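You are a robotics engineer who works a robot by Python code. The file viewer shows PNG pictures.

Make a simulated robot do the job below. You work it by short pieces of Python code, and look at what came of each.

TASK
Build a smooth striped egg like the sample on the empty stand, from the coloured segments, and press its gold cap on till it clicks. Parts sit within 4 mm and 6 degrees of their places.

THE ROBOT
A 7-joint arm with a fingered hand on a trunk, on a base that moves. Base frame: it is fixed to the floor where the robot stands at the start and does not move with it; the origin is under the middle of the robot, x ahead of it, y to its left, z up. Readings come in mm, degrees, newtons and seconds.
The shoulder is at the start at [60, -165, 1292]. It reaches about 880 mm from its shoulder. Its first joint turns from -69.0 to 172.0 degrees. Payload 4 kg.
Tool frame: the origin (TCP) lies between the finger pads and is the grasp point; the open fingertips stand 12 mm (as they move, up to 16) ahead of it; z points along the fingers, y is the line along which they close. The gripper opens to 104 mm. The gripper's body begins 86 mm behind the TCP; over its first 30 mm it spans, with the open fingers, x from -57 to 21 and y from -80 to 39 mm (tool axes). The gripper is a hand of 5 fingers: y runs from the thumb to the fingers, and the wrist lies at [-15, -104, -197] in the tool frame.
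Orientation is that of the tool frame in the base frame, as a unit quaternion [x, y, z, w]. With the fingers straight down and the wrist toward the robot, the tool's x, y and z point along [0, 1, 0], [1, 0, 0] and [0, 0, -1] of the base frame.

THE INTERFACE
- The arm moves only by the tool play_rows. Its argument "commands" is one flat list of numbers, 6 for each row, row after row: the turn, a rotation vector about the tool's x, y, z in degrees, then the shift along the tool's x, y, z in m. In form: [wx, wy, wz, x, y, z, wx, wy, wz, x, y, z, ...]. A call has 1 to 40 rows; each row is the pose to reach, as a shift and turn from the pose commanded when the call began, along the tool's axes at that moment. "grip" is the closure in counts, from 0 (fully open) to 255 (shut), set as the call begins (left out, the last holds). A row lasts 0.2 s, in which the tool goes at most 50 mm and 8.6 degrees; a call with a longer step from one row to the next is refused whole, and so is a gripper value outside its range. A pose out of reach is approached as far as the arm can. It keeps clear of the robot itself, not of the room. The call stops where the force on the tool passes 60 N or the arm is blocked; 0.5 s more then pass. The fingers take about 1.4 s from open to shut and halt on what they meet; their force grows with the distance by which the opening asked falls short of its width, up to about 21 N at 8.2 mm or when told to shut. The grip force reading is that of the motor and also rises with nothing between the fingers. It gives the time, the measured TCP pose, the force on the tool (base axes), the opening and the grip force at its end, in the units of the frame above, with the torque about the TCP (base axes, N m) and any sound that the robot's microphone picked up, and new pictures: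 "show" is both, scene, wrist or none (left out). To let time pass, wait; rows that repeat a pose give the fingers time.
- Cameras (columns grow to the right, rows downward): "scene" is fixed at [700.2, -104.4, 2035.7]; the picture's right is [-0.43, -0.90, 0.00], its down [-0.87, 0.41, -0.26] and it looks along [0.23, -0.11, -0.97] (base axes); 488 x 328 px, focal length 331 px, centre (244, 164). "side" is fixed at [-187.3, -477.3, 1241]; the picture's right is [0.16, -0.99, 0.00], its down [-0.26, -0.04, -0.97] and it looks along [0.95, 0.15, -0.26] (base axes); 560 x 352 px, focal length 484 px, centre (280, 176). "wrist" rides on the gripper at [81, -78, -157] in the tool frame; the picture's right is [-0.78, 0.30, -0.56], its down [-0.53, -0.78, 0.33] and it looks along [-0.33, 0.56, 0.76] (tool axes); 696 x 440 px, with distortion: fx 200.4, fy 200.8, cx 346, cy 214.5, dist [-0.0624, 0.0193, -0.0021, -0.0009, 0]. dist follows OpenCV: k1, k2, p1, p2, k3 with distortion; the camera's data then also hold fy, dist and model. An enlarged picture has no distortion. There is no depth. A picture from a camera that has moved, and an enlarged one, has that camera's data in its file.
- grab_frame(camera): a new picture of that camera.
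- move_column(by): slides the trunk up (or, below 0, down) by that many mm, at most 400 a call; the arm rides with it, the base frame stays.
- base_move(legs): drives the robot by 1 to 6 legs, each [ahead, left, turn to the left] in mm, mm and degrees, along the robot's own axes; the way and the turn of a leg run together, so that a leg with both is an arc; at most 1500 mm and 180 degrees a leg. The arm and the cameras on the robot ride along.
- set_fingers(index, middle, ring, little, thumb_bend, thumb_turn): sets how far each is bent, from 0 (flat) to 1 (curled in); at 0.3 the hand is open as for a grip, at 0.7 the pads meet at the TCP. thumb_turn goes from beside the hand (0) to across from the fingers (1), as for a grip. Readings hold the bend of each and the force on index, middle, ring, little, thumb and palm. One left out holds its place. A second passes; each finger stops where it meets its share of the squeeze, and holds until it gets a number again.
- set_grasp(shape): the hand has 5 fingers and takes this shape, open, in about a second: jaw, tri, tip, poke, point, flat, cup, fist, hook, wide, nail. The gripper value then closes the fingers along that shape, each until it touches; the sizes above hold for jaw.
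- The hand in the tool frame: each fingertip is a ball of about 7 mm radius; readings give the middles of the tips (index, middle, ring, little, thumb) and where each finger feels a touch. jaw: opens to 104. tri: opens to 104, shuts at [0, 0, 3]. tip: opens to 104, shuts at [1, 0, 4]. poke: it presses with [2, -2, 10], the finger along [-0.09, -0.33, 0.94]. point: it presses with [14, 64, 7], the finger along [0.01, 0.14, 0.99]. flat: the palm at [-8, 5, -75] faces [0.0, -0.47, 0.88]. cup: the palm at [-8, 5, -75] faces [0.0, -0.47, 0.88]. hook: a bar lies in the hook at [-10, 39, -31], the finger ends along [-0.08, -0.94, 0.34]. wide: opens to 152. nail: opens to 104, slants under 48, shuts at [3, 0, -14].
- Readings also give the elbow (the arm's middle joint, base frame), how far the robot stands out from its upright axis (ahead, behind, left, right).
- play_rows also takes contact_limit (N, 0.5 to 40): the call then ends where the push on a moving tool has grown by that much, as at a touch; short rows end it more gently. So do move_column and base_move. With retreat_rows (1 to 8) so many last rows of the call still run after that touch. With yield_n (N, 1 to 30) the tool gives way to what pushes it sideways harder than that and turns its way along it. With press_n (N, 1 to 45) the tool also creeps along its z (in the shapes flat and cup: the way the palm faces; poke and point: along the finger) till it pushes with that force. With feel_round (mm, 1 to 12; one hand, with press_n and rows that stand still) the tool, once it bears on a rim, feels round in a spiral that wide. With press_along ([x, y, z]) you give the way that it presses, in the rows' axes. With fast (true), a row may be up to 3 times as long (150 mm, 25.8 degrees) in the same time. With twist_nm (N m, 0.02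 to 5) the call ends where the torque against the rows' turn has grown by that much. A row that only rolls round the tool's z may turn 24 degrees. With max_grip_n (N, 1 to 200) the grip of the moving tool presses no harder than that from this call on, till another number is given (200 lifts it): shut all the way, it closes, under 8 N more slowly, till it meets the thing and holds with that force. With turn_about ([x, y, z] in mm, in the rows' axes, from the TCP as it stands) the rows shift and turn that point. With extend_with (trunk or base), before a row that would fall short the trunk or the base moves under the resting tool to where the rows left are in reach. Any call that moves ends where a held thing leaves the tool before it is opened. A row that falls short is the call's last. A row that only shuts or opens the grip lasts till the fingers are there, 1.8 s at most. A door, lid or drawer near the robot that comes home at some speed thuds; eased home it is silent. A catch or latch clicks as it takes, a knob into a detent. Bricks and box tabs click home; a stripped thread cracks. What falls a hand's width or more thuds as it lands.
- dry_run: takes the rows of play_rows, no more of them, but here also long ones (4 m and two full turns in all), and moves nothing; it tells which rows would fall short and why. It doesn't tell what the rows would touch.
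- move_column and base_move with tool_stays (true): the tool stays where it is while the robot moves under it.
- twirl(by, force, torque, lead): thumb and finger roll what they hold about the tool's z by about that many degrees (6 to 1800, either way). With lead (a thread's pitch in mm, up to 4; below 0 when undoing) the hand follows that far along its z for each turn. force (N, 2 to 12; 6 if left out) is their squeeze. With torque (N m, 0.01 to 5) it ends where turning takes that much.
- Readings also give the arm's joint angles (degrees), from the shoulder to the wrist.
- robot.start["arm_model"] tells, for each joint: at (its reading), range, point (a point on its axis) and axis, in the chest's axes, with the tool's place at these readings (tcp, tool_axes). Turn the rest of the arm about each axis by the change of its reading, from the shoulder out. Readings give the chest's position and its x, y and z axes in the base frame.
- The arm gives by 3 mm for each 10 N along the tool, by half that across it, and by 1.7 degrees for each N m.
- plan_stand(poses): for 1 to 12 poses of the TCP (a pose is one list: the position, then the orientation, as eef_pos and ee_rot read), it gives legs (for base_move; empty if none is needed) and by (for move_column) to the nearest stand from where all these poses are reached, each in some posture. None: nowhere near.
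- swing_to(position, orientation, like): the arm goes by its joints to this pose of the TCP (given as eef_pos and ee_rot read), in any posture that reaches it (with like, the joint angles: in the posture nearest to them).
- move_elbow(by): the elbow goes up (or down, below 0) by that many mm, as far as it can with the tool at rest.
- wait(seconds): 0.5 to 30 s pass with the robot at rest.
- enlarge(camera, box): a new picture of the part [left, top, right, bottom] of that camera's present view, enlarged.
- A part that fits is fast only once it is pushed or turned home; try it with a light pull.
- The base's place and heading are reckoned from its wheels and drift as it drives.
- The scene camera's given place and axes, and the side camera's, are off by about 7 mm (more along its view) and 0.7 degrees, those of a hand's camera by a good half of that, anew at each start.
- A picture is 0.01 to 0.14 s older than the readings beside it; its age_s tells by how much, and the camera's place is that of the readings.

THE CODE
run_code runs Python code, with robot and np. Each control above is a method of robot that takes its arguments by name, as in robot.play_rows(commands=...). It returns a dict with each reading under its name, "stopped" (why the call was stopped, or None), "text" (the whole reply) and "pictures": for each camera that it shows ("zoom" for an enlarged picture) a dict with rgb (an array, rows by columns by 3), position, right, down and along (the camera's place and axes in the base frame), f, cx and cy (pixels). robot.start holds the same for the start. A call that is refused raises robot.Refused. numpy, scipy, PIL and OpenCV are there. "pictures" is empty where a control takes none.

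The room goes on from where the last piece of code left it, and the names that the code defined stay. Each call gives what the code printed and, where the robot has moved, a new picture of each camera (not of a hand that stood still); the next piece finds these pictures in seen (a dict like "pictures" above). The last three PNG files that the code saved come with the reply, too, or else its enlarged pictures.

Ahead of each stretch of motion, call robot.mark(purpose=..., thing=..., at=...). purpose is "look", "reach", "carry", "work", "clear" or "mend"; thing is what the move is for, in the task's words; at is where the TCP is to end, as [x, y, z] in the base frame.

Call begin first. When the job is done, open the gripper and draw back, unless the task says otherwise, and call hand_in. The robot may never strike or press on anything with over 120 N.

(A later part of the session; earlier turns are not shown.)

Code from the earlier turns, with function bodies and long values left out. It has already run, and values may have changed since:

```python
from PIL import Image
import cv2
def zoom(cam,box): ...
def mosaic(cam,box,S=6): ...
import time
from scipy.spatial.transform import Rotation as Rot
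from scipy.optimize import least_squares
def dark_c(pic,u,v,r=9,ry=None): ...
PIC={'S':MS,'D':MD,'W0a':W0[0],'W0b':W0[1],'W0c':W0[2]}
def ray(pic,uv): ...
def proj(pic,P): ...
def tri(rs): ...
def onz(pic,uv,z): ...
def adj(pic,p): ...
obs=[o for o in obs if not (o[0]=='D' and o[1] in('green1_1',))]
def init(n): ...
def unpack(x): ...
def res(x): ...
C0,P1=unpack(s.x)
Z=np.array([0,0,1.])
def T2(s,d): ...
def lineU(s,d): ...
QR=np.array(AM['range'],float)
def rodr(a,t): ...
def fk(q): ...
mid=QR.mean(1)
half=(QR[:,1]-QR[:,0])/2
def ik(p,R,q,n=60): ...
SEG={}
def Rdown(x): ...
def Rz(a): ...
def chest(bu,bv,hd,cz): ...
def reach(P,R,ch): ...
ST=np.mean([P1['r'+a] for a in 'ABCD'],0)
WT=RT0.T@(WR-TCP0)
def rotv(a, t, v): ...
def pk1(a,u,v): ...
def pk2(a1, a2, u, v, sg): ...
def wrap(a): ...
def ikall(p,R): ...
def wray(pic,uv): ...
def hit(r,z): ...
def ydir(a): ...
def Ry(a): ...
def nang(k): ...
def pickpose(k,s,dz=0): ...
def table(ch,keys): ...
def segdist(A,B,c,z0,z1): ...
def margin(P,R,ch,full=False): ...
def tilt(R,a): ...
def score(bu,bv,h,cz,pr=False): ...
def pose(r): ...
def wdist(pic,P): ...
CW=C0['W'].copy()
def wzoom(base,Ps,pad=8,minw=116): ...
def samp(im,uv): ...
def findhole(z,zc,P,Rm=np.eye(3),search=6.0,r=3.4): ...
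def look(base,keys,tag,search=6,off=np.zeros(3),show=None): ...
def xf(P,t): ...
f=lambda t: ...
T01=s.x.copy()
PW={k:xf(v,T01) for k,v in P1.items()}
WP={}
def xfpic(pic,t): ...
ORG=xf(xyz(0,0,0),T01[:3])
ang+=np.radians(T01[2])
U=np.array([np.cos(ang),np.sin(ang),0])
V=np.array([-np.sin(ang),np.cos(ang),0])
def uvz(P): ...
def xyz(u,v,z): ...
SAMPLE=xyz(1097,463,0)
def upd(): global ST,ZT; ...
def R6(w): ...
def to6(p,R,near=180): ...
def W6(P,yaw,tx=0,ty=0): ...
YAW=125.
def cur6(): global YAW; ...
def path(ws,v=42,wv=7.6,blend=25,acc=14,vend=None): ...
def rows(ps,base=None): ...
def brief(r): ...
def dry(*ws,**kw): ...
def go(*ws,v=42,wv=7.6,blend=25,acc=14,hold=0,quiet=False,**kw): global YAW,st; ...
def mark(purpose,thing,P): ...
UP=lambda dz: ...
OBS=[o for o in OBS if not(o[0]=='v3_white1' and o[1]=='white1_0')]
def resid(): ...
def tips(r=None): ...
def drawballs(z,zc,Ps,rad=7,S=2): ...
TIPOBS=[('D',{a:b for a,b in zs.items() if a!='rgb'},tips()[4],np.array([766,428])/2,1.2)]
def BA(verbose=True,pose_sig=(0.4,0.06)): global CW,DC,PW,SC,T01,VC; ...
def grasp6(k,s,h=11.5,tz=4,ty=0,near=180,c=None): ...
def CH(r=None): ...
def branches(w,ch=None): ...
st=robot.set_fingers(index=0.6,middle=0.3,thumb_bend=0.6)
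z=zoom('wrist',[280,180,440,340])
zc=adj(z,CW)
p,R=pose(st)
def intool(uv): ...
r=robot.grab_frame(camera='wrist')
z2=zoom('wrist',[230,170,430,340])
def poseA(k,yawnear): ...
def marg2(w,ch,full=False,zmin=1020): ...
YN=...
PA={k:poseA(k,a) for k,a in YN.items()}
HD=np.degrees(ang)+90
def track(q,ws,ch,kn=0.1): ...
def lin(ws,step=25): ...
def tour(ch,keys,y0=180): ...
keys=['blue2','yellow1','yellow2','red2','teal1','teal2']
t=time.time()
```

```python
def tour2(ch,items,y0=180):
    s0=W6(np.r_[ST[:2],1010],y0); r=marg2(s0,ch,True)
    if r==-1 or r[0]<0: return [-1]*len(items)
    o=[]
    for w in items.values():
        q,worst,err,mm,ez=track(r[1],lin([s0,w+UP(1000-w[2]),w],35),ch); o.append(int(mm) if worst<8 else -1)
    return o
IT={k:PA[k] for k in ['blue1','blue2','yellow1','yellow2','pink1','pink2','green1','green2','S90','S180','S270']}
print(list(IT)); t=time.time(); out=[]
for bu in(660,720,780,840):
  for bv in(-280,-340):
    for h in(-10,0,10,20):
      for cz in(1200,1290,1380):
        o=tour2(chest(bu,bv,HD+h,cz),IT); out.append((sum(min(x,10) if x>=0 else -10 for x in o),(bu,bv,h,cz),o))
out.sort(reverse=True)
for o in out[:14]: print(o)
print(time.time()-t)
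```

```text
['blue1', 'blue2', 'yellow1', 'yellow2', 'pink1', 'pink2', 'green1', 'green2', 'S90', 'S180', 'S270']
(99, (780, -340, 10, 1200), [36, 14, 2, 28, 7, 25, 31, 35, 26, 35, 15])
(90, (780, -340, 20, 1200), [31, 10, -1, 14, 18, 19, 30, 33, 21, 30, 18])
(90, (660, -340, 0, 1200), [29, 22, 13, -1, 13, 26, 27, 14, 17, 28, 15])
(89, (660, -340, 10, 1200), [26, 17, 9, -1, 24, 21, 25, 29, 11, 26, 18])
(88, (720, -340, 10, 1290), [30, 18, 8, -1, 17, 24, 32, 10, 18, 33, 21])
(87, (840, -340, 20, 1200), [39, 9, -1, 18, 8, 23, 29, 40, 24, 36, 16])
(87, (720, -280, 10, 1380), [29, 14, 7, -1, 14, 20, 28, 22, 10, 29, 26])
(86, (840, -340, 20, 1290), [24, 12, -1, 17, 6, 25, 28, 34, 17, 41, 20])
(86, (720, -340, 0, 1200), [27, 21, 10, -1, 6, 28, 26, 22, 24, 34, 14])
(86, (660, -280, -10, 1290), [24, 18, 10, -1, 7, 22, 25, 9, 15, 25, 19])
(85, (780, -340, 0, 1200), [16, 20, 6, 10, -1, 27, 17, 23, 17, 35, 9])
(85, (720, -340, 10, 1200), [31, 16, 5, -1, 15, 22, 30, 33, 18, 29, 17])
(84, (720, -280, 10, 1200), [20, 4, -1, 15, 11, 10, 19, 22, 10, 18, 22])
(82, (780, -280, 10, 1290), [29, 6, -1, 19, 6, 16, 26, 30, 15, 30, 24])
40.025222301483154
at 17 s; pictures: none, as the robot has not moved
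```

```python
w=cur6(); mark('mend','blue segment',w+UP(250))
r=dry(w+UP(250)); print({k:v for k,v in r.items() if k not in('text','pictures')})
go(w+UP(250),grip=0,acc=8,max_grip_n=10,show='wrist')
for a in [(755,-335,8,1177),(745,-335,5,1177),(760,-350,8,1177),(740,-350,5,1177),(755,-320,8,1177),(755,-335,8,1230)]:
    print(a,tour2(chest(a[0],a[1],HD+a[2],a[3]),IT))
```

```text
every row is in reach
fingertips at the last pose, as now bent (base frame): [[1151.0, -178.0, 1060.0], [1162.0, -153.0, 1064.0], [1178.0, -147.0, 1068.0], [1192.0, -144.0, 1087.0], [1178.0, -250.0, 1063.0]]
{'stopped': None, 'every row is in reach': '', 'fingertips at the last pose, as now bent (base frame)': [[1151.0, -178.0, 1060.0], [1162.0, -153.0, 1064.0], [1178.0, -147.0, 1068.0], [1192.0, -144.0, 1087.0], [1178.0, -250.0, 1063.0]]}
t 20.2 stopped None uvz [ 751.3   407.72 1068.  ] yaw/tilt [168.27   0.08   0.24] F [-0.5, -0.2, -1.0] T [-0.02, 0.0, 0.03] w 97.9 ff [0.1, 0.1, 0.1, 0.1, 0.1, 0.0] q [-32. 137.   9.  87. -11.  42. 120.] elbow [1035.  156. 1381.]
    ["joints allow a turn about the tool's z of: [30.0, -80.0]"]
(755, -335, 8, 1177) [32, 15, 3, 21, 8, 24, 31, 33, 24, 30, 15]
(745, -335, 5, 1177) [31, 17, 5, 4, 6, 26, 30, 32, 23, 30, 14]
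(760, -350, 8, 1177) [35, 18, 6, 5, 8, 28, 31, 31, 26, 35, 13]
(740, -350, 5, 1177) [32, 20, 8, -1, 7, 28, 30, 29, 26, 34, 13]
(755, -320, 8, 1177) [29, 12, 1, 25, 7, 21, 28, 35, 22, 26, 16]
(755, -335, 8, 1230) [35, 15, 4, -1, 8, 24, 31, 36, 24, 32, 18]
at 20 s; pictures: scene, wrist, side
```

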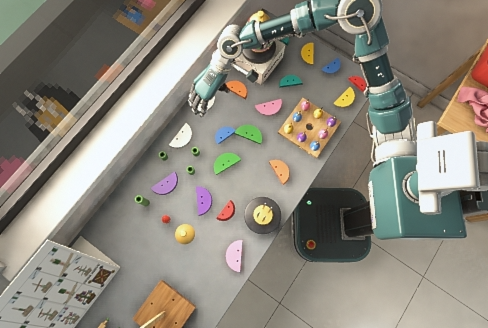

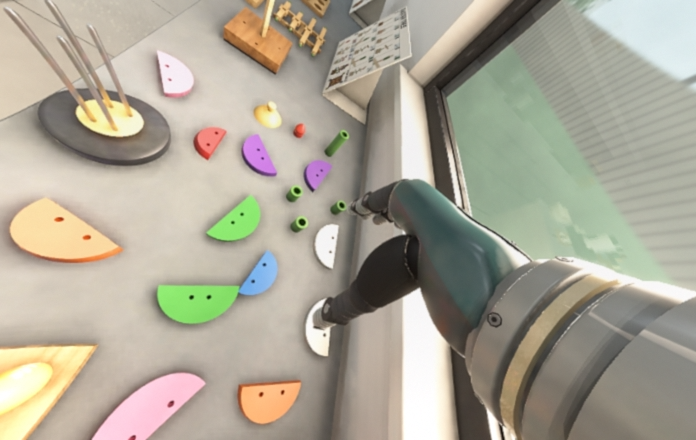

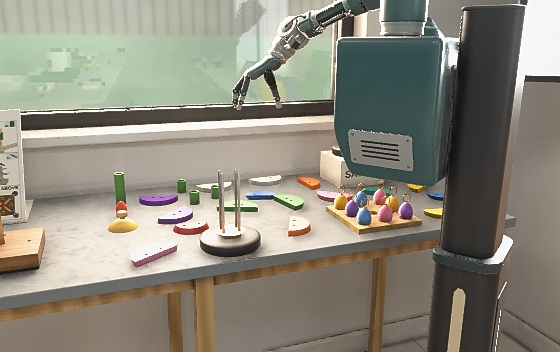

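```python
print(st['shape'],st['bend'],st['fingertips'])
# general store: one row per observation
OB=[]  # cam, epoch, view, point, nominal position, nominal axes, normalised xy, sigma
def addob(cam,ep,view,pt,pic,uv,sg):
    R=np.stack([pic['right'],pic['down'],pic['along']],1); u,_,vt=np.linalg.svd(R)
    OB.append((cam,ep,view,pt,np.array(pic['position']),u@vt,np.array([(uv[0]-pic['cx'])/pic['f'],(uv[1]-pic['cy'])/pic['f']]),sg/pic['f']))
for n,k,uv in obs: addob(n[0],0,'v0' if n[0]=='W' else None,k,PIC[n],uv,2.0 if len(k)==2 else 0.5)
for n,k,uv in OBS:
    if not(n.startswith('v4') and k.startswith('purple')): addob('W',1,n.split('_')[0],k,WP[n],uv,0.5)
FIX={}
for i,(c,pic,Pt,uv,sg) in enumerate(TIPOBS): FIX['tip%d'%i]=Pt; addob(c,0 if c!='W' else 1,None,'tip%d'%i,pic,uv,sg)
PWW={k:v.copy() for k,v in PW.items()}   # world = odometry frame of epoch 1
TE={0:-T01.copy(),1:np.zeros(3)}; EP=1; ORGW=ORG.copy(); angW=ang
CAM={'S':C0['S'].copy(),'D':C0['D'].copy(),'W':CW.copy()}; VC={}
ALIAS={k:k for k in SEG}; C_=np.array([1000,-400,0.])
from scipy.sparse import lil_matrix
def BA2(verbose=True,psig=(0.4,0.06),fixcam=False):
    global CW
    pts=sorted(set(o[3] for o in OB if o[3] not in FIX)); eps=[e for e in sorted(TE) if e!=1]; views=sorted(set(o[2] for o in OB if o[2]))
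    ci=np.array(['SDW'.index(o[0]) for o in OB]); ei=np.array([eps.index(o[1]) if o[1]!=1 else len(eps) for o in OB]); vi=np.array([views.index(o[2]) if o[2] else len(views) for o in OB])
    allp=pts+list(FIX); pi=np.array([allp.index(o[3]) for o in OB]); Pn=np.array([o[4] for o in OB]); Rn=np.array([o[5] for o in OB]); xy=np.array([o[6] for o in OB]); sg=np.array([o[7] for o in OB])
    isr=np.array([p[0]=='r' and p[1] in 'ABCD' for p in pts]); a=20; b=a+3*len(eps); c=b+2*len(pts)
    x0=np.r_[CAM['S'],CAM['D'],CAM['W'],PWW['white1_0'][2],PWW['rA'][2],np.concatenate([TE[e] for e in eps]),np.concatenate([PWW[p][:2] for p in pts]),np.concatenate([VC.get(v,np.zeros(6)) for v in views])]
    FX=np.array(list(FIX.values()))
    def un(x): return np.r_[np.c_[x[b:c].reshape(-1,2),np.where(isr,x[19],x[18])],FX]
    def f(x):
        P=un(x)[pi]-C_; T=np.r_[x[a:b].reshape(-1,3),np.zeros((1,3))][ei]; t=np.radians(T[:,2])
        P=np.stack([P[:,0]*np.cos(t)-P[:,1]*np.sin(t)+T[:,0],P[:,0]*np.sin(t)+P[:,1]*np.cos(t)+T[:,1],P[:,2]],1)+C_
        vc=x[c:].reshape(-1,6); d=x[:18].reshape(3,6)[ci]+np.r_[vc,np.zeros((1,6))][vi]
        q=Rot.from_rotvec(-np.radians(d[:,3:])).apply(np.einsum('nji,nj->ni',Rn,P-Pn)-d[:,:3])
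        r=(q[:,:2]/q[:,2:]-xy)/sg[:,None]
        return np.r_[r.ravel(),x[:6]/[4,4,7,.4,.4,.4],x[6:12]/[4,4,7,.4,.4,.4],x[12:18]/[2.5,2.5,4,.25,.25,.25],(vc/np.repeat(psig,3)).ravel()]
    s=least_squares(f,x0,loss='soft_l1',max_nfev=40); x=s.x; P=un(x)
    for i,p in enumerate(pts): PWW[p]=P[i]
    for i,k in enumerate('SDW'): CAM[k]=x[6*i:6*i+6].copy()
    for i,e in enumerate(eps): TE[e]=x[a+3*i:a+3*i+3].copy()
    VC.update(zip(views,x[c:].reshape(-1,6))); CW=CAM['W']; sync()
    r=s.fun[:2*len(OB)].reshape(-1,2)
    if verbose: print('CW',CW,'TE',TE[EP],'z',x[18:20],'rms %.2f'%np.sqrt(np.mean(r**2)),'lastVC',VC[views[-1]],'bad',[(o[2],o[3],int(np.abs(q).max())) for o,q in zip(OB,r) if np.abs(q).max()>6 and o[2]])
def sync():
    global PW,ORG,U,V,ang,SAMPLE,HD
    T=TE[EP]; PW={k:xf(v,T) for k,v in PWW.items()}
    for k,al in ALIAS.items():
        for i in '01': PW[k+'_'+i]=xf(PWW[al+'_'+i],T)
    ORG=xf(ORGW,T); ang=angW+np.radians(T[2]); U=np.array([np.cos(ang),np.sin(ang),0]); V=np.array([-np.sin(ang),np.cos(ang),0]); HD=np.degrees(ang)+90
    SAMPLE=xyz(1097,463,0); upd()
def toW(P,T=None):
    T=TE[EP] if T is None else T; return (np.asarray(P)-C_-np.r_[T[:2],0])@Rz(T[2])+C_
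def fixedcam(z,c):
    q=adj(z,CAM[c]); o=dict(q); o['position']=xf(toW(q['position'],TE[0]),TE[EP]); Rr=Rz(TE[EP][2]-TE[0][2])
    for a in('right','down','along'): o[a]=Rr@q[a]
    return o
SC=lambda z:fixedcam(z,'S'); DC=lambda z:fixedcam(z,'D')
NV=[10]; GONE=set()
def look(base,keys=None,search=3,new=True,save=True):
    if new: NV[0]+=1
    tiles=[]; tag='v%03d'%NV[0]
    for k in keys or [k for k in SEG if k not in GONE]:
        Ps=np.array([PW[k+'_0'],PW[k+'_1']]); bc=adj(base,CW); d=Ps.mean(0)-bc['position']
        if d@bc['along']/np.linalg.norm(d)<0.55: continue
        uv=wdist(bc,Ps)
        if uv.min()<6 or uv[:,0].max()>690 or uv[:,1].max()>434: continue
        if any(cv2.pointPolygonTest(HANDPOLY,tuple(map(float,q)),False)>0 for q in uv): continue
        z=wzoom(base,Ps); zc=adj(z,CW); im=z['rgb'].copy()
        cs=[findhole(z,zc,Ps[i],search=search) for i in(0,1)]
        ok=all(c is not None and q>0.15 for c,q in cs)
        if ok: ok=abs(np.linalg.norm(onz(zc,cs[0][0],ZT+14)-onz(zc,cs[1][0],ZT+14))-np.linalg.norm(Ps[0]-Ps[1]))<0.9
        for i,(c,q) in enumerate(cs):
            if ok: addob('W',EP,tag,f'{ALIAS[k]}_{i}',z,c,0.5); cv2.circle(im,tuple(int(v*16) for v in c-.5),24,(0,255,0),-1,shift=4)
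            cv2.drawMarker(im,tuple(int(v) for v in proj(zc,Ps[i])),(255,0,0),cv2.MARKER_CROSS,7)
        m=proj(zc,Ps.mean(0)); s=max(np.abs(proj(zc,Ps)-m).max()*1.8,40)
        tiles.append(cv2.warpAffine(im,np.array([[40/s,0,40-m[0]*40/s],[0,40/s,40-m[1]*40/s]]),(80,80)))
    if tiles and save:
        while len(tiles)%8: tiles.append(np.zeros_like(tiles[0]))
        Image.fromarray(np.vstack([np.hstack(tiles[i:i+8]) for i in range(0,len(tiles),8)])).save('tiles.png')
HANDPOLY=np.array([[385,200],[410,178],[520,250],[696,270],[696,440],[500,440],[415,292],[355,305],[352,270],[400,235]],np.float32)
def moved(k,h0,h1):
    al=ALIAS[k]+'m'; ALIAS[k]=al
    PWW[al+'_0']=toW(h0); PWW[al+'_1']=toW(h1); sync()
BA2()
bc=adj(seen['wrist'],CW)
moved('blue1',hit(wray(bc,(255,279)),ZT+14),hit(wray(bc,(262,264)),ZT+14)); moved('green2',PW['green2_0'],PW['green2_1'])
look(seen['wrist'],search=5); BA2()
def rodtips(): return np.array([PW['r'+a] for a in 'ABCD'])
def overlay(z,zc,pts,S=2,col=(255,0,0),im=None):
    if im is None: im=cv2.resize(z['rgb'],None,fx=S,fy=S,interpolation=cv2.INTER_CUBIC)
    for q in proj(zc,pts): cv2.circle(im,tuple(int((x*S-.5)*16) for x in q),12,col,-1,cv2.LINE_AA,4)
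    return im
def rodpts(zc,tp=None,L=134.5,step=8):
    o=[]
    for P in (rodtips() if tp is None else tp):
        d=np.cross(P-zc['position'],Z); d/=np.linalg.norm(d); o.append(P)
        for h in np.arange(5,L,step): o+=[P-Z*h+3*d,P-Z*h-3*d]
    return np.array(o)
z=wzoom(seen['wrist'],np.r_[rodtips(),rodtips()-Z*134]); Image.fromarray(overlay(z,adj(z,CW),rodpts(adj(z,CW)))).save('a.png')
```

```text
jaw [0.33, 0.3, 0.3, 0.3, 0.34, 0.97] [[6.4, 53.8, 3.7], [-12.0, 58.0, 3.8], [-28.2, 59.0, -0.2], [-43.2, 56.6, -18.7], [-0.1, -60.0, 0.8]]
CW [-1.62 -2.95 -0.83  0.31  0.2  -0.04] TE [0. 0. 0.] z [814.48 971.54] rms 0.81 lastVC [ 0.18  1.11 -0.24 -0.08  0.03 -0.01] bad [('v0', 'blue1_1', 6)]
CW [-1.68 -2.62 -1.05  0.37  0.19 -0.1 ] TE [0. 0. 0.] z [814.63 971.73] rms 0.79 lastVC [-0.01  0.56 -0.35 -0.09  0.02 -0.02] bad [('v0', 'blue1_1', 6)]
at 27 s; pictures: tiles.png, a.png
```

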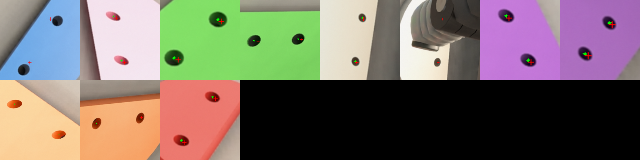

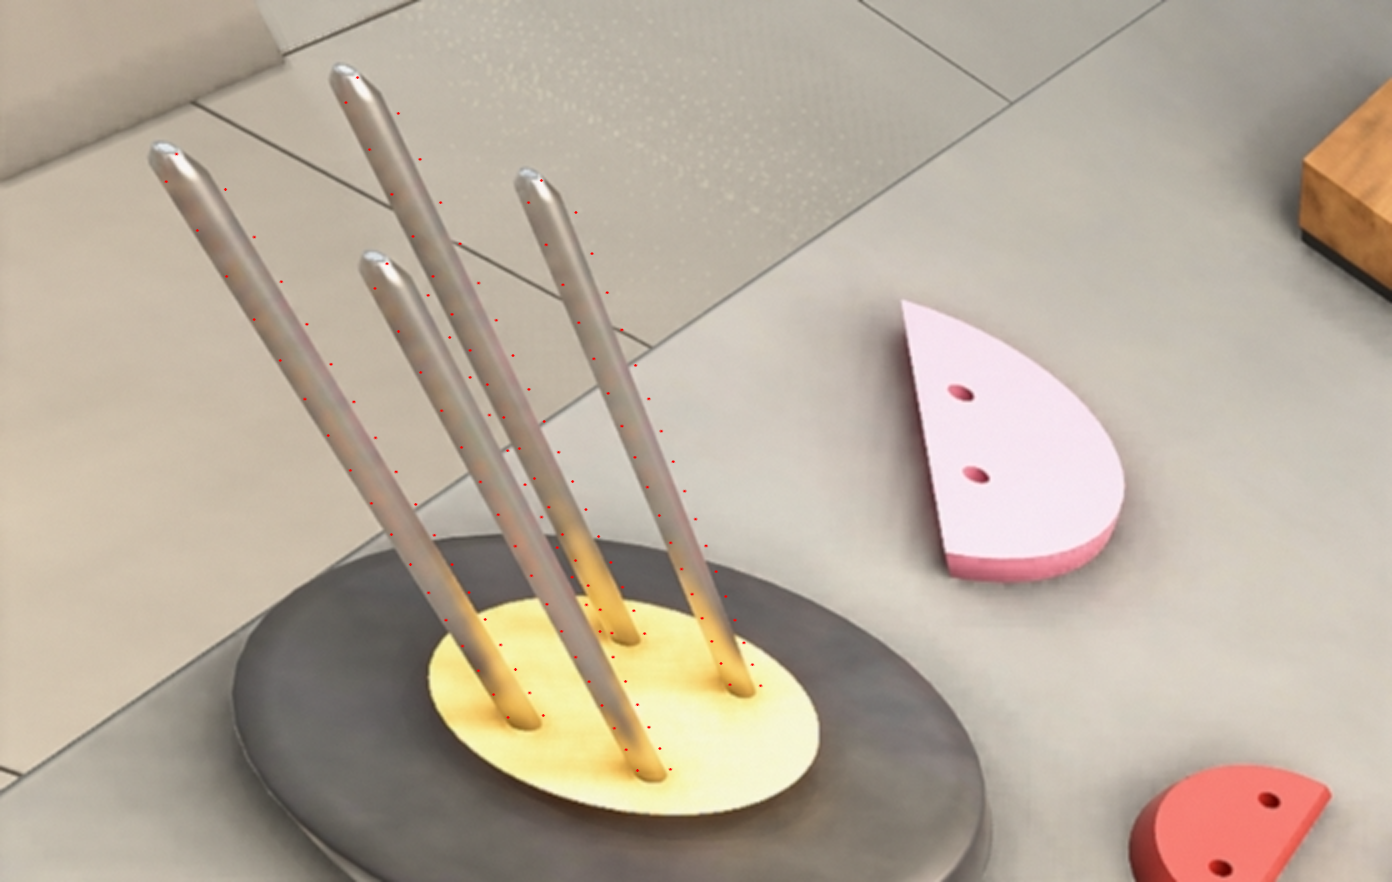

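```python
for k,uv in dict(rD=(164,149),rB=(344,70),rC=(375,258),rA=(529,175)).items(): addob('W',EP,'v%03d'%NV[0],k,z,np.array(uv)/2,1.0)
BA2()
def relocate(k,search=6):
    """find a moved segment again in the scene camera"""
    Ps=np.array([PW[k+'_0'],PW[k+'_1']]); b=robot.start['pictures']['scene']; c=proj(SC(b),Ps.mean(0))
    z=zoom('scene',[c[0]-40,c[1]-27,c[0]+41,c[1]+27]); zc=SC(z); o=[]
    for i in(0,1):
        uv,q=findhole(z,zc,Ps[i],search=search); o.append((uv,q))
    return z,zc,o
for k in('blue1','green2'):
    z,zc,o=relocate(k,9); print(k,[(onz(zc,u,ZT+14)-PW[k+'_%d'%i],round(q,2)) for i,(u,q) in enumerate(o)])
    for i,(u,q) in enumerate(o): addob('S',0,None,ALIAS[k]+'_%d'%i,z,u,0.5)
BA2(); print(uvz(SEG['blue1']['c']),nang('blue1'),uvz(SEG['green2']['c']),nang('green2'))
def swingsim(qa,qb,ch):
    c,Rc=ch
    for t in np.linspace(0,1,9):
        pp,RR,ps,ax=fk(np.array(qa)*(1-t)+np.array(qb)*t); print(uvz(Rc@pp+c).round(),'elbow',uvz(Rc@ps[3]+c).round(),'z',(Rc@RR)[:,2].round(1))
ch=chest(755,-335,HD+8,1177); w=poseA('blue1',72); w[2]=1060
print(branches(w,ch)); r=marg2(w,ch,True); print(r); swingsim(st['joint angles'],r[1],ch)
```

```text
CW [-1.65 -2.62 -1.02  0.37  0.19 -0.1 ] TE [0. 0. 0.] z [814.62 971.68] rms 0.78 lastVC [-0.03  0.57 -0.37 -0.09  0.01 -0.02] bad [('v0', 'blue1_1', 6)]
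blue1 [(array([ 1.59, -4.85, -0.  ]), np.float32(0.68)), (array([ 5.06,  2.62, -0.  ]), np.float32(0.7))]
green2 [(array([ 0.18, -0.13, -0.13]), np.float32(0.7)), (array([ 0.13, -0.24, -0.13]), np.float32(0.66))]
CW [-1.65 -2.61 -1.03  0.37  0.19 -0.1 ] TE [0. 0. 0.] z [814.62 971.68] rms 0.77 lastVC [-0.03  0.56 -0.37 -0.09  0.01 -0.02] bad [('v0', 'blue1_1', 6)]
[744.31 368.67 814.62] 73.05285802849205 [789.01 300.43 814.62] 11.946950936695998
L m40 [107, 22, -106, 67, 73, -75, 73] ez1265 | L m40 [107, 22, -106, 67, -107, 75, -107] ez1265
(40, array([ 107.,   22., -106.,   67.,   73.,  -75.,   73.]), array([ 970.,   69., 1266.]))
[ 974.  274. 1071.] elbow [1113.  -76. 1381.] z [ 0. -0. -1.]
[1114.  311. 1133.] elbow [1182. -151. 1349.] z [ 0.2  0.3 -0.9]
[1236.  314. 1125.] elbow [1226. -196. 1279.] z [ 0.4  0.5 -0.8]
[1286.  325. 1050.] elbow [1241. -195. 1195.] z [ 0.5  0.5 -0.7]
[1238.  364.  960.] elbow [1226. -151. 1126.] z [ 0.4  0.5 -0.7]
[1109.  414.  911.] elbow [1185.  -77. 1095.] z [ 0.2  0.6 -0.8]
[952. 440. 922.] elbow [1123.   -0. 1113.] z [ 0.   0.5 -0.9]
[824. 428. 979.] elbow [1050.   55. 1176.] z [-0.1  0.3 -1. ]
[ 754.  391. 1063.] elbow [ 971.   68. 1267.] z [ 0. -0. -1.]
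at 30 s; pictures: 153_zoom.png, 154_zoom.png
```

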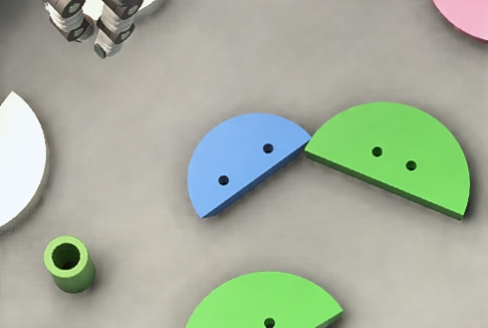

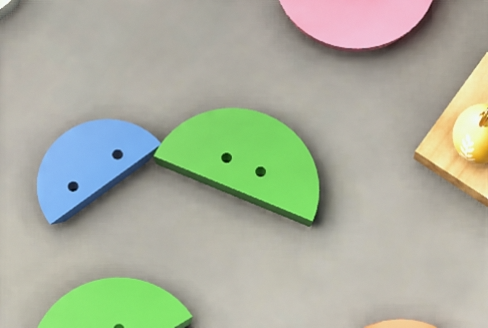

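```python
def basego(bu,bv,h,**kw):
    """one arc to the table-frame stand; starts a new odometry epoch"""
    global st,EP,YAW
    x,y,hd=st['robot x, y, heading']; tgt=xyz(bu,bv,0); dth=wrap(HD+h-hd); th=np.radians(dth)
    d=Rz(-hd)[:2,:2]@(tgt[:2]-np.array([x,y]))
    Vm=np.array([[np.sin(th),-(1-np.cos(th))],[1-np.cos(th),np.sin(th)]])/th if abs(th)>1e-3 else np.eye(2)
    b=np.linalg.solve(Vm,d)
    st=robot.base_move(legs=[[float(b[0]),float(b[1]),float(dth)]],**kw); YAW+=dth
    TE[EP+1]=TE[EP].copy(); EP+=1; brief(st); print('base',uvz(np.r_[st['robot x, y, heading'][:2],0]),st['robot x, y, heading'][2]-HD)
def reanchor(keys=None,search=14):
    """planar odometry drift from the holes in a new wrist picture"""
    base=robot.grab_frame(camera='wrist')['pictures']['wrist']; bc=adj(base,CW); L=[]
    for k in keys or [k for k in SEG if k not in GONE]:
        Ps=np.array([PW[k+'_0'],PW[k+'_1']]); d=Ps.mean(0)-bc['position']; uv=wdist(bc,Ps)
        if d@bc['along']/np.linalg.norm(d)<0.6 or uv.min()<10 or uv[:,0].max()>686 or uv[:,1].max()>430: continue
        if any(cv2.pointPolygonTest(HANDPOLY,tuple(map(float,q)),False)>0 for q in uv): continue
        z=wzoom(base,Ps,pad=16); zc=adj(z,CW)
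        for i in(0,1):
            c,q=findhole(z,zc,Ps[i],search=search)
            if c is not None and q>0.25: L.append((PWW[ALIAS[k]+'_%d'%i],onz(zc,c,ZT+14)))
    A=np.array([l[0] for l in L]);B=np.array([l[1] for l in L]); t0=TE[EP].copy(); t0[:2]+=np.median(B-xf(A,t0),0)[:2]
    s=least_squares(lambda t:(xf(A,t)-B)[:,:2].ravel(),t0,loss='cauchy',f_scale=1); e=np.abs(s.fun.reshape(-1,2)).max(1)
    print('drift',s.x-TE[EP],'inliers',(e<1.5).sum(),'of',len(e)); TE[EP]=s.x; sync(); return base
mark('mend','blue segment',xyz(974,274,1068))
basego(755,-335,8)
b=reanchor(); look(b); BA2()
```

```text
t 32.1 stopped None uvz [ 983.04  277.73 1068.  ] yaw/tilt [141.04   0.01   0.11] F [0.8, -0.2, -0.4] T [-0.02, -0.05, 0.03] w 97.9 ff [0.1, 0.0, 0.0, 0.0, 0.0, 0.0] q [-31. 137.   8.  87. -11.  42. 120.] elbow [1120.  -74. 1381.]
base [ 755.91 -335.91    0.  ] 7.914181433393736
drift [-0.29  1.13 -0.01] inliers 25 of 27
CW [-1.63 -2.51 -1.03  0.39  0.18 -0.11] TE [-0.66  1.42 -0.03] z [814.56 971.69] rms 0.74 lastVC [-0.01  0.52 -0.39 -0.09  0.02 -0.02] bad [('v0', 'blue1_1', 6)]
at 42 s; pictures: scene, wrist, side, tiles.png
```

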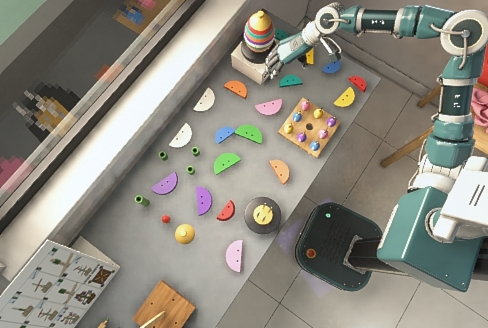

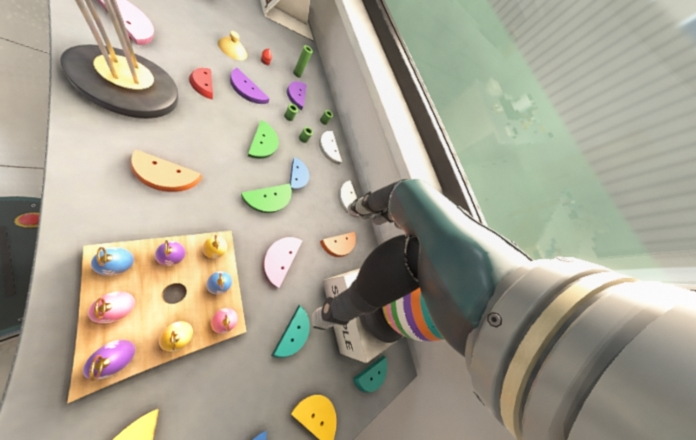

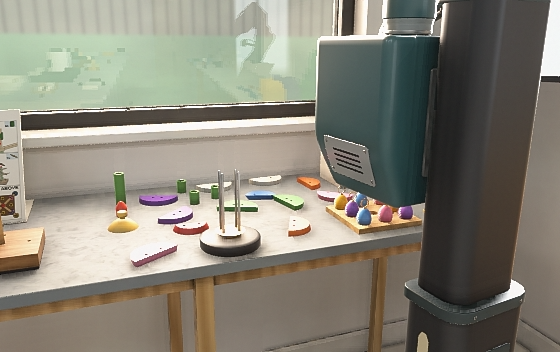

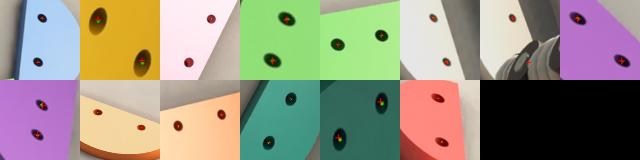

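```python
def sols(w,ch=None):
    c,Rc=ch or CH(); Q,E=ikall(Rc.T@(w[:3]-c),Rc.T@R6(w)); return Q,E@Rc.T+c
def exc(qa,qb,ch=None):
    c,Rc=ch or CH(); P=np.array([Rc@fk(np.array(qa)*(1-t)+np.array(qb)*t)[0]+c for t in np.linspace(0,1,15)])
    a,b=P[0],P[-1]; t=np.clip((P-a)@(b-a)/max((b-a)@(b-a),1),0,1); return np.linalg.norm(P-a-t[:,None]*(b-a),axis=1).max().round(),(min(a[2],b[2])-P[:,2].min()).round(),np.linalg.norm((P-SAMPLE)[:,:2],axis=1).min().round()
for s in [(960,90,1080,120),(900,100,1080,120),(900,50,1080,120),(860,80,1080,130),(860,130,1080,130)]:
    w=W6(xyz(*s[:3]),s[3]); q,worst,err,mm,ez=track(st['joint angles'],lin([cur6(),w]),CH(),kn=0.02)
    for e in [(800,200,1060,90),(754,380,1050,73)]:
        Q,E=sols(W6(xyz(*e[:3]),e[3])); g=(Q[:,1]<85)&(Q[:,5]<0)&(Q[:,2]<-40)&(E[:,2]>1100)&(np.minimum(Q-QR[:,0],QR[:,1]-Q).min(1)>12)
        o=sorted([(exc(q,b),b.round().tolist()) for b in Q[g]],key=lambda x:x[0][0]+3*x[0][1])[0]
        print(s,q.round(),round(worst),e,[float(x) for x in o[0]],o[1])
```

```text
(960, 90, 1080, 120) [  8. 147. -19. 133. -21.  17. 151.] 7 (800, 200, 1060, 90) [123.0, 9.0, 275.0] [139.0, 38.0, -134.0, 119.0, 79.0, -58.0, 87.0]
(960, 90, 1080, 120) [  8. 147. -19. 133. -21.  17. 151.] 7 (754, 380, 1050, 73) [333.0, 15.0, 50.0] [76.0, 16.0, -50.0, 71.0, 28.0, -100.0, 56.0]
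(900, 100, 1080, 120) [  0. 147.  -8. 135. -25.  11. 166.] 44 (800, 200, 1060, 90) [165.0, 8.0, 271.0] [139.0, 38.0, -134.0, 119.0, 79.0, -58.0, 87.0]
(900, 100, 1080, 120) [  0. 147.  -8. 135. -25.  11. 166.] 44 (754, 380, 1050, 73) [382.0, 17.0, 44.0] [76.0, 16.0, -50.0, 71.0, 28.0, -100.0, 56.0]
(900, 50, 1080, 120) [  9. 147. -11. 143. -28.  11. 169.] 56 (800, 200, 1060, 90) [159.0, 6.0, 309.0] [139.0, 38.0, -134.0, 119.0, 79.0, -58.0, 87.0]
(900, 50, 1080, 120) [  9. 147. -11. 143. -28.  11. 169.] 56 (754, 380, 1050, 73) [346.0, 12.0, 63.0] [86.0, 22.0, -70.0, 71.0, 45.0, -92.0, 66.0]
(860, 80, 1080, 130) [ -1. 147.  -1. 137. -26.  13. 163.] 28 (800, 200, 1060, 90) [189.0, 6.0, 282.0] [139.0, 38.0, -134.0, 119.0, 79.0, -58.0, 87.0]
(860, 80, 1080, 130) [ -1. 147.  -1. 137. -26.  13. 163.] 28 (754, 380, 1050, 73) [406.0, 12.0, 43.0] [76.0, 16.0, -50.0, 71.0, 28.0, -100.0, 56.0]
(860, 130, 1080, 130) [ -9. 147.   3. 128. -25.  15. 160.] 18 (800, 200, 1060, 90) [199.0, 7.0, 245.0] [139.0, 38.0, -134.0, 119.0, 79.0, -58.0, 87.0]
(860, 130, 1080, 130) [ -9. 147.   3. 128. -25.  15. 160.] 18 (754, 380, 1050, 73) [406.0, 32.0, 45.0] [82.0, 20.0, -62.0, 71.0, 39.0, -96.0, 63.0]
at 42 s; pictures: none, as the robot has not moved
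```

```python
q=np.array(st['joint angles']); out=[]
for e in [(u,v,z,y) for u in(760,840,920) for v in(60,130,200) for z in (1060,1120) for y in(90,130)]:
    Q,E=sols(W6(xyz(*e[:3]),e[3])); g=(Q[:,1]<85)&(Q[:,5]<0)&(Q[:,2]<-40)&(E[:,2]>1100)&(np.minimum(Q-QR[:,0],QR[:,1]-Q).min(1)>10)
    if not g.any(): continue
    o=sorted([(exc(q,b),b.round().tolist()) for b in Q[g][::2]],key=lambda x:x[0][0]+3*x[0][1])[0]; out.append((o[0][0]+3*o[0][1],e,[float(x) for x in o[0]],o[1]))
out.sort(key=lambda x:x[0])
for o in out[:8]: print(o[1:])
swingsim(q,out[0][3],CH())
```

```text
((760, 130, 1060, 90), [140.0, 1.0, 175.0], [145.0, 30.0, -134.0, 129.0, 81.0, -58.0, 102.0])
((760, 130, 1060, 130), [151.0, 0.0, 184.0], [142.0, 45.0, -134.0, 127.0, 88.0, -40.0, 49.0])
((760, 130, 1120, 90), [157.0, 0.0, 160.0], [154.0, 29.0, -134.0, 125.0, 94.0, -58.0, 91.0])
((840, 130, 1060, 130), [164.0, 1.0, 151.0], [73.0, 66.0, -54.0, 129.0, 80.0, -78.0, 29.0])
((760, 130, 1120, 130), [171.0, 0.0, 169.0], [150.0, 43.0, -134.0, 123.0, 104.0, -42.0, 38.0])
((760, 200, 1120, 90), [180.0, 0.0, 140.0], [146.0, 29.0, -134.0, 113.0, 93.0, -57.0, 83.0])
((920, 130, 1060, 130), [181.0, 0.0, 149.0], [64.0, 80.0, -46.0, 127.0, 89.0, -72.0, 14.0])
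((840, 130, 1120, 90), [183.0, 0.0, 167.0], [154.0, 49.0, -134.0, 130.0, 88.0, -66.0, 81.0])
[ 982.  276. 1069.] elbow [1122.  -74. 1380.] z [ 0. -0. -1.]
[1074.  276. 1121.] elbow [1190. -163. 1356.] z [ 0.1  0.4 -0.9]
[1115.  274. 1120.] elbow [1234. -213. 1287.] z [ 0.2  0.6 -0.8]
[1076.  290. 1096.] elbow [1250. -207. 1206.] z [ 0.1  0.8 -0.6]
[ 960.  308. 1086.] elbow [1239. -153. 1154.] z [-0.   0.9 -0.4]
[ 810.  287. 1098.] elbow [1205.  -77. 1154.] z [-0.2  0.9 -0.4]
[ 696.  221. 1097.] elbow [1157.  -15. 1212.] z [-0.4  0.7 -0.6]
[ 676.  156. 1070.] elbow [1101.   -0. 1311.] z [-0.3  0.4 -0.9]
[ 760.  130. 1059.] elbow [1044.  -47. 1416.] z [-0.  0. -1.]
at 42 s; pictures: none, as the robot has not moved
```

```python
w=W6(xyz(760,130,1060),90); mark('reach','blue segment',w)
st=robot.swing_to(position=[float(x) for x in w[:3]],orientation=[float(x) for x in Rot.from_matrix(R6(w)).as_quat()],like=[145.,30.,-134.,129.,81.,-58.,102.]); YAW=90; brief(st)
w=poseA('blue1',73); r=dry(w+UP(130),w+UP(50))
```

```text
t 49.8 stopped None uvz [ 760.8   129.71 1061.  ] yaw/tilt [89.98  0.12  0.2 ] F [0.0, 0.7, -0.2] T [-0.01, 0.01, 0.0] w 97.9 ff [0.0, 0.0, 0.0, 0.0, 0.0, 0.1] q [ 143.   32. -131.  129.   80.  -61.  102.] elbow [1053.  -41. 1408.]
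every row is in reach
fingertips at the last pose, as now bent (base frame): [[1206.0, -201.0, 861.0], [1213.0, -216.0, 861.0], [1218.0, -233.0, 865.0], [1220.0, -248.0, 884.0], [1096.0, -232.0, 864.0]]
at 50 s; pictures: scene, wrist, side
```

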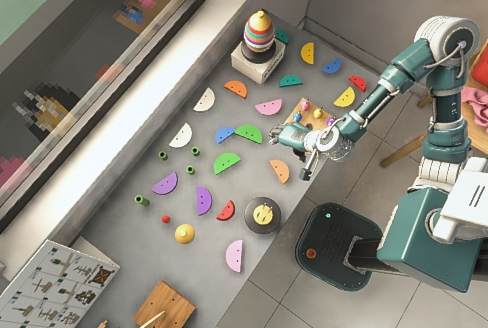

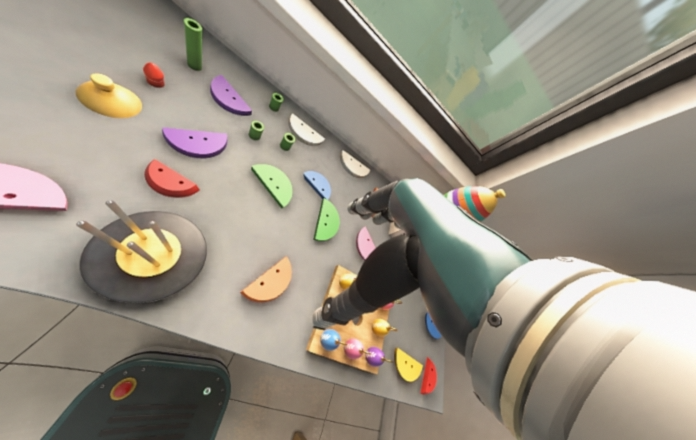

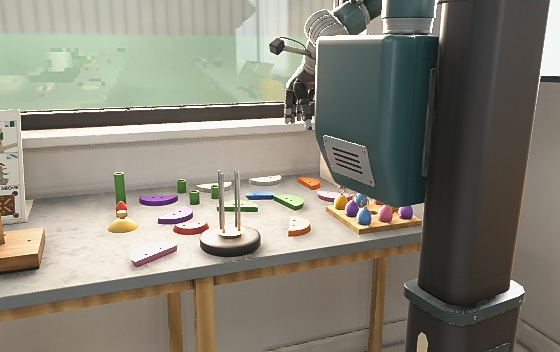

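```python
look(seen['wrist'],save=False); BA2()
z=wzoom(seen['wrist'],np.r_[rodtips(),rodtips()-Z*134]); Image.fromarray(overlay(z,adj(z,CW),rodpts(adj(z,CW)))).save('a.png')
print(proj(adj(z,CW),rodtips())*2)
```

```text
CW [-1.99 -2.45 -1.38  0.41  0.18 -0.12] TE [-0.12  0.02 -0.03] z [815.11 971.99] rms 0.71 lastVC [ 0.    0.27 -0.51 -0.09  0.02 -0.02] bad [('v0', 'blue1_1', 6)]
[[490.73  90.23]
 [174.25 326.86]
 [982.34 318.92]
 [726.75 557.21]]
at 58 s; pictures: a.png
```

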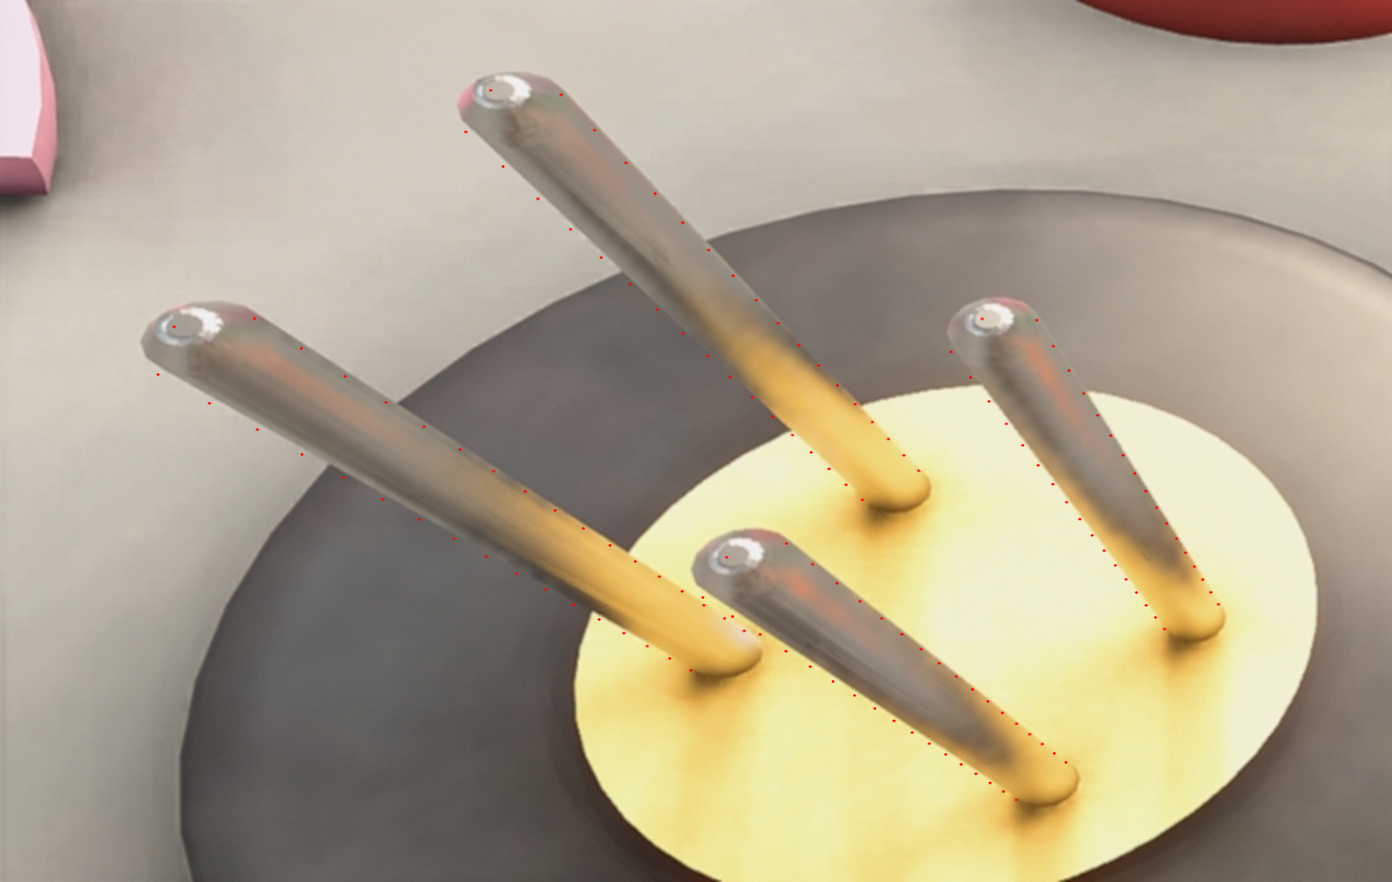

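```python
for k,uv in dict(rA=(501,91),rB=(186,326),rC=(989,320),rD=(737,554)).items(): addob('W',EP,'v%03d'%NV[0],k,z,np.array(uv)/2,0.7)
BA2()
w=poseA('blue1',73); mark('reach','blue segment',w)
st=robot.set_fingers(index=0.46,middle=0.28,ring=0.28,little=0.28,thumb_bend=0.46); print(st['bend'],st['fingertips'],st['width'])
w[4]=-3
go(w+UP(130),w+UP(45),show='wrist'); print(st['bend'],st['fingertips'])
look(st['pictures']['wrist'],save=True); BA2()
```

```text
CW [-1.98 -2.44 -1.34  0.4   0.19 -0.11] TE [-0.07  0.08 -0.03] z [815.1  972.23] rms 0.71 lastVC [ 0.    0.3  -0.53 -0.09  0.02 -0.03] bad [('v0', 'blue1_1', 6)]
[0.3, 0.28, 0.28, 0.28, 0.52, 0.97] [[7.3, 58.7, 3.1], [-10.9, 61.9, 2.8], [-28.2, 61.9, -0.7], [-44.0, 58.4, -19.7], [3.0, -41.0, 3.2]] 85.0
t 62.6 stopped None uvz [750.35 390.59 860.3 ] yaw/tilt [73.41 -3.1  -0.03] F [-1.2, 0.3, 0.6] T [0.02, -0.04, -0.04] w 85.7 ff [0.0, 0.1, 0.0, 0.0, 0.0, 0.0] q [  95.   17. -122.   68.   61.  -57.   94.] elbow [ 952.   84. 1191.]
    ["joints allow a turn about the tool's z of: [50.0, -40.0]"]
[0.3, 0.28, 0.28, 0.28, 0.53, 0.97] [[7.3, 58.7, 3.1], [-10.9, 61.9, 2.8], [-28.2, 61.9, -0.7], [-44.0, 58.4, -19.7], [2.9, -41.8, 2.0]]
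CW [-1.64 -2.18 -1.53  0.36  0.2  -0.06] TE [ 0.51 -0.05 -0.03] z [814.63 972.04] rms 0.70 lastVC [-0.1   0.46 -0.23 -0.1   0.01 -0.03] bad [('v0', 'blue1_1', 6)]
at 63 s; pictures: scene, wrist, side, tiles.png
```

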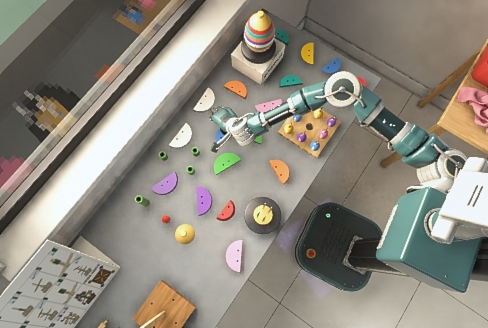

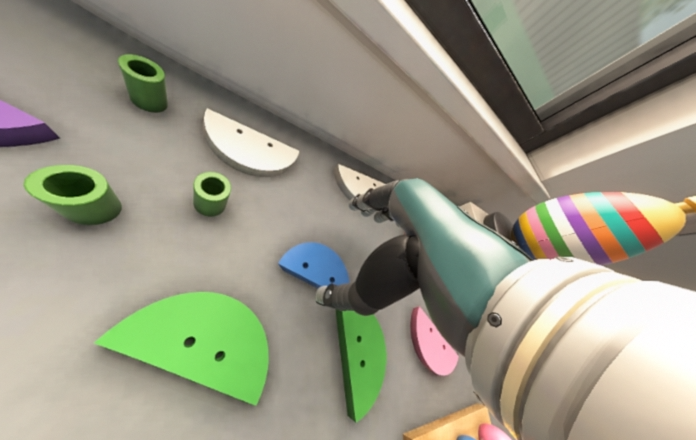

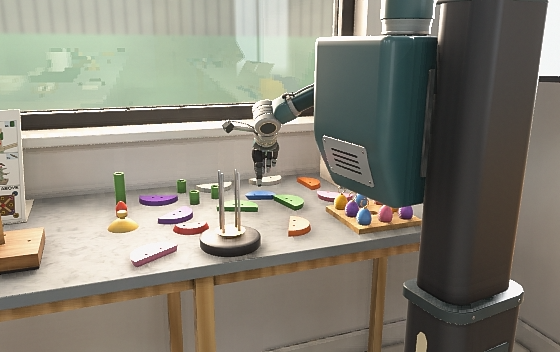

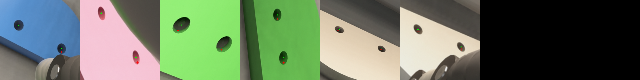

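```python
st=robot.set_grasp(shape='tip'); print(st['bend'],st['fingertips'],st['width'])
z=zoom('wrist',[280,170,470,340]); Image.fromarray(drawballs(z,adj(z,CW),tips(),S=1)).save('b.png')
z=zoom('side',[215,120,320,200]); Image.fromarray(drawballs(z,DC(z),tips(),S=1)).save('a.png')
```

```text
[0.31, 0.91, 0.93, 0.92, 0.34, 0.97] [[1.2, 58.3, 3.2], [-8.7, -3.6, -43.4], [-25.7, -7.3, -51.8], [-35.9, -8.4, -55.0], [-0.6, -59.5, 2.0]] 97.4
at 64 s; pictures: scene, wrist, side, b.png, a.png
```

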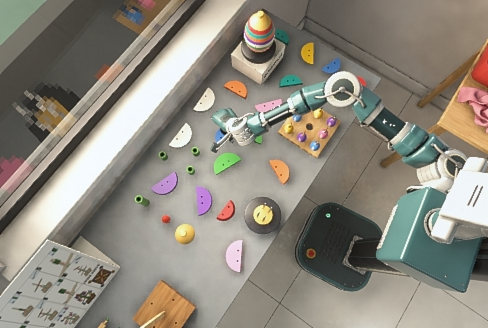

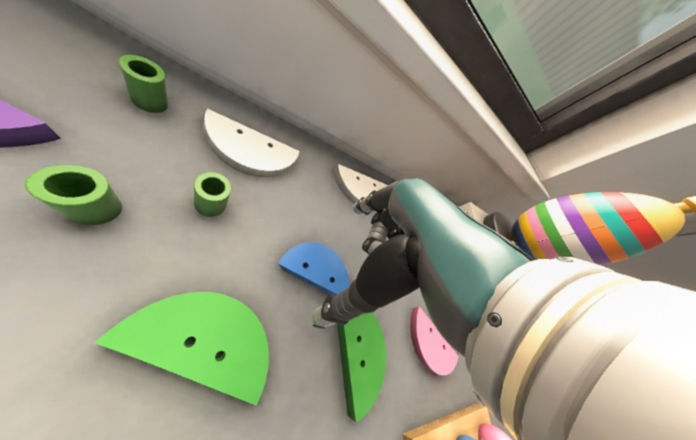

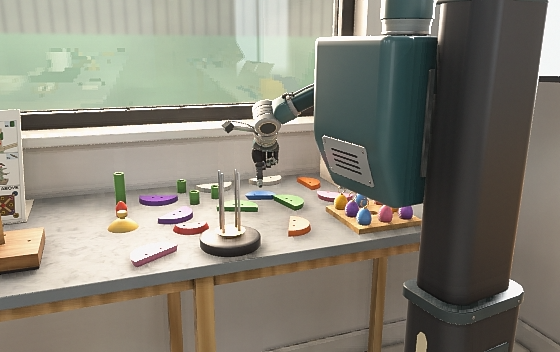

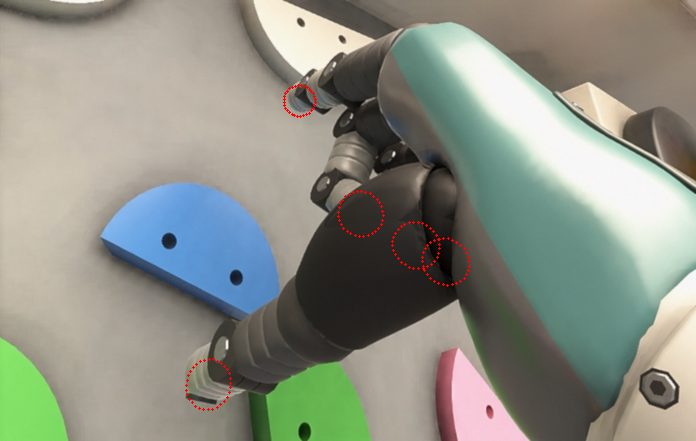

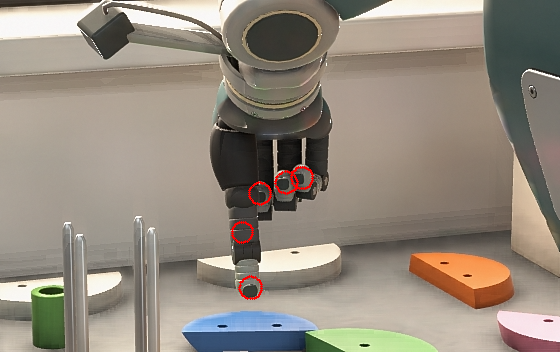

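```python
w=poseA('blue1',73); w[4]=-3
go(w+UP(30),grip=95,max_grip_n=200,hold=2); print(st['bend'],st['fingertips'],st['width'])
st=robot.set_fingers(middle=0.28,ring=0.28,little=0.28); print(st['bend'],st['fingertips'],st['width'])
```

```text
t 64.9 stopped None uvz [751.58 389.57 845.4 ] yaw/tilt [72.84 -3.1  -0.02] F [-0.5, -0.2, 0.5] T [-0.01, -0.04, -0.01] w 62.0 ff [0.0, 0.0, 0.1, 0.0, 0.1, 0.0] q [  93.   17. -122.   67.   60.  -57.   95.] elbow [ 948.   85. 1182.]
    ['mean force: [-0.39, -0.08, -0.19]', "joints allow a turn about the tool's z of: [50.0, -40.0]"]
[0.45, 0.93, 0.95, 0.96, 0.45, 1.0] [[0.1, 39.2, 4.0], [-9.5, -3.9, -48.3], [-24.6, -7.2, -55.1], [-35.1, -8.2, -62.1], [1.1, -38.2, 2.2]] 62.0
[0.45, 0.78, 0.8, 0.82, 0.44, 1.0] [[0.6, 40.1, 3.9], [-9.3, 9.5, -22.4], [-26.4, 3.2, -30.0], [-38.1, -1.1, -39.8], [0.4, -41.1, 3.7]] 65.9
at 66 s; pictures: scene, wrist, side
```

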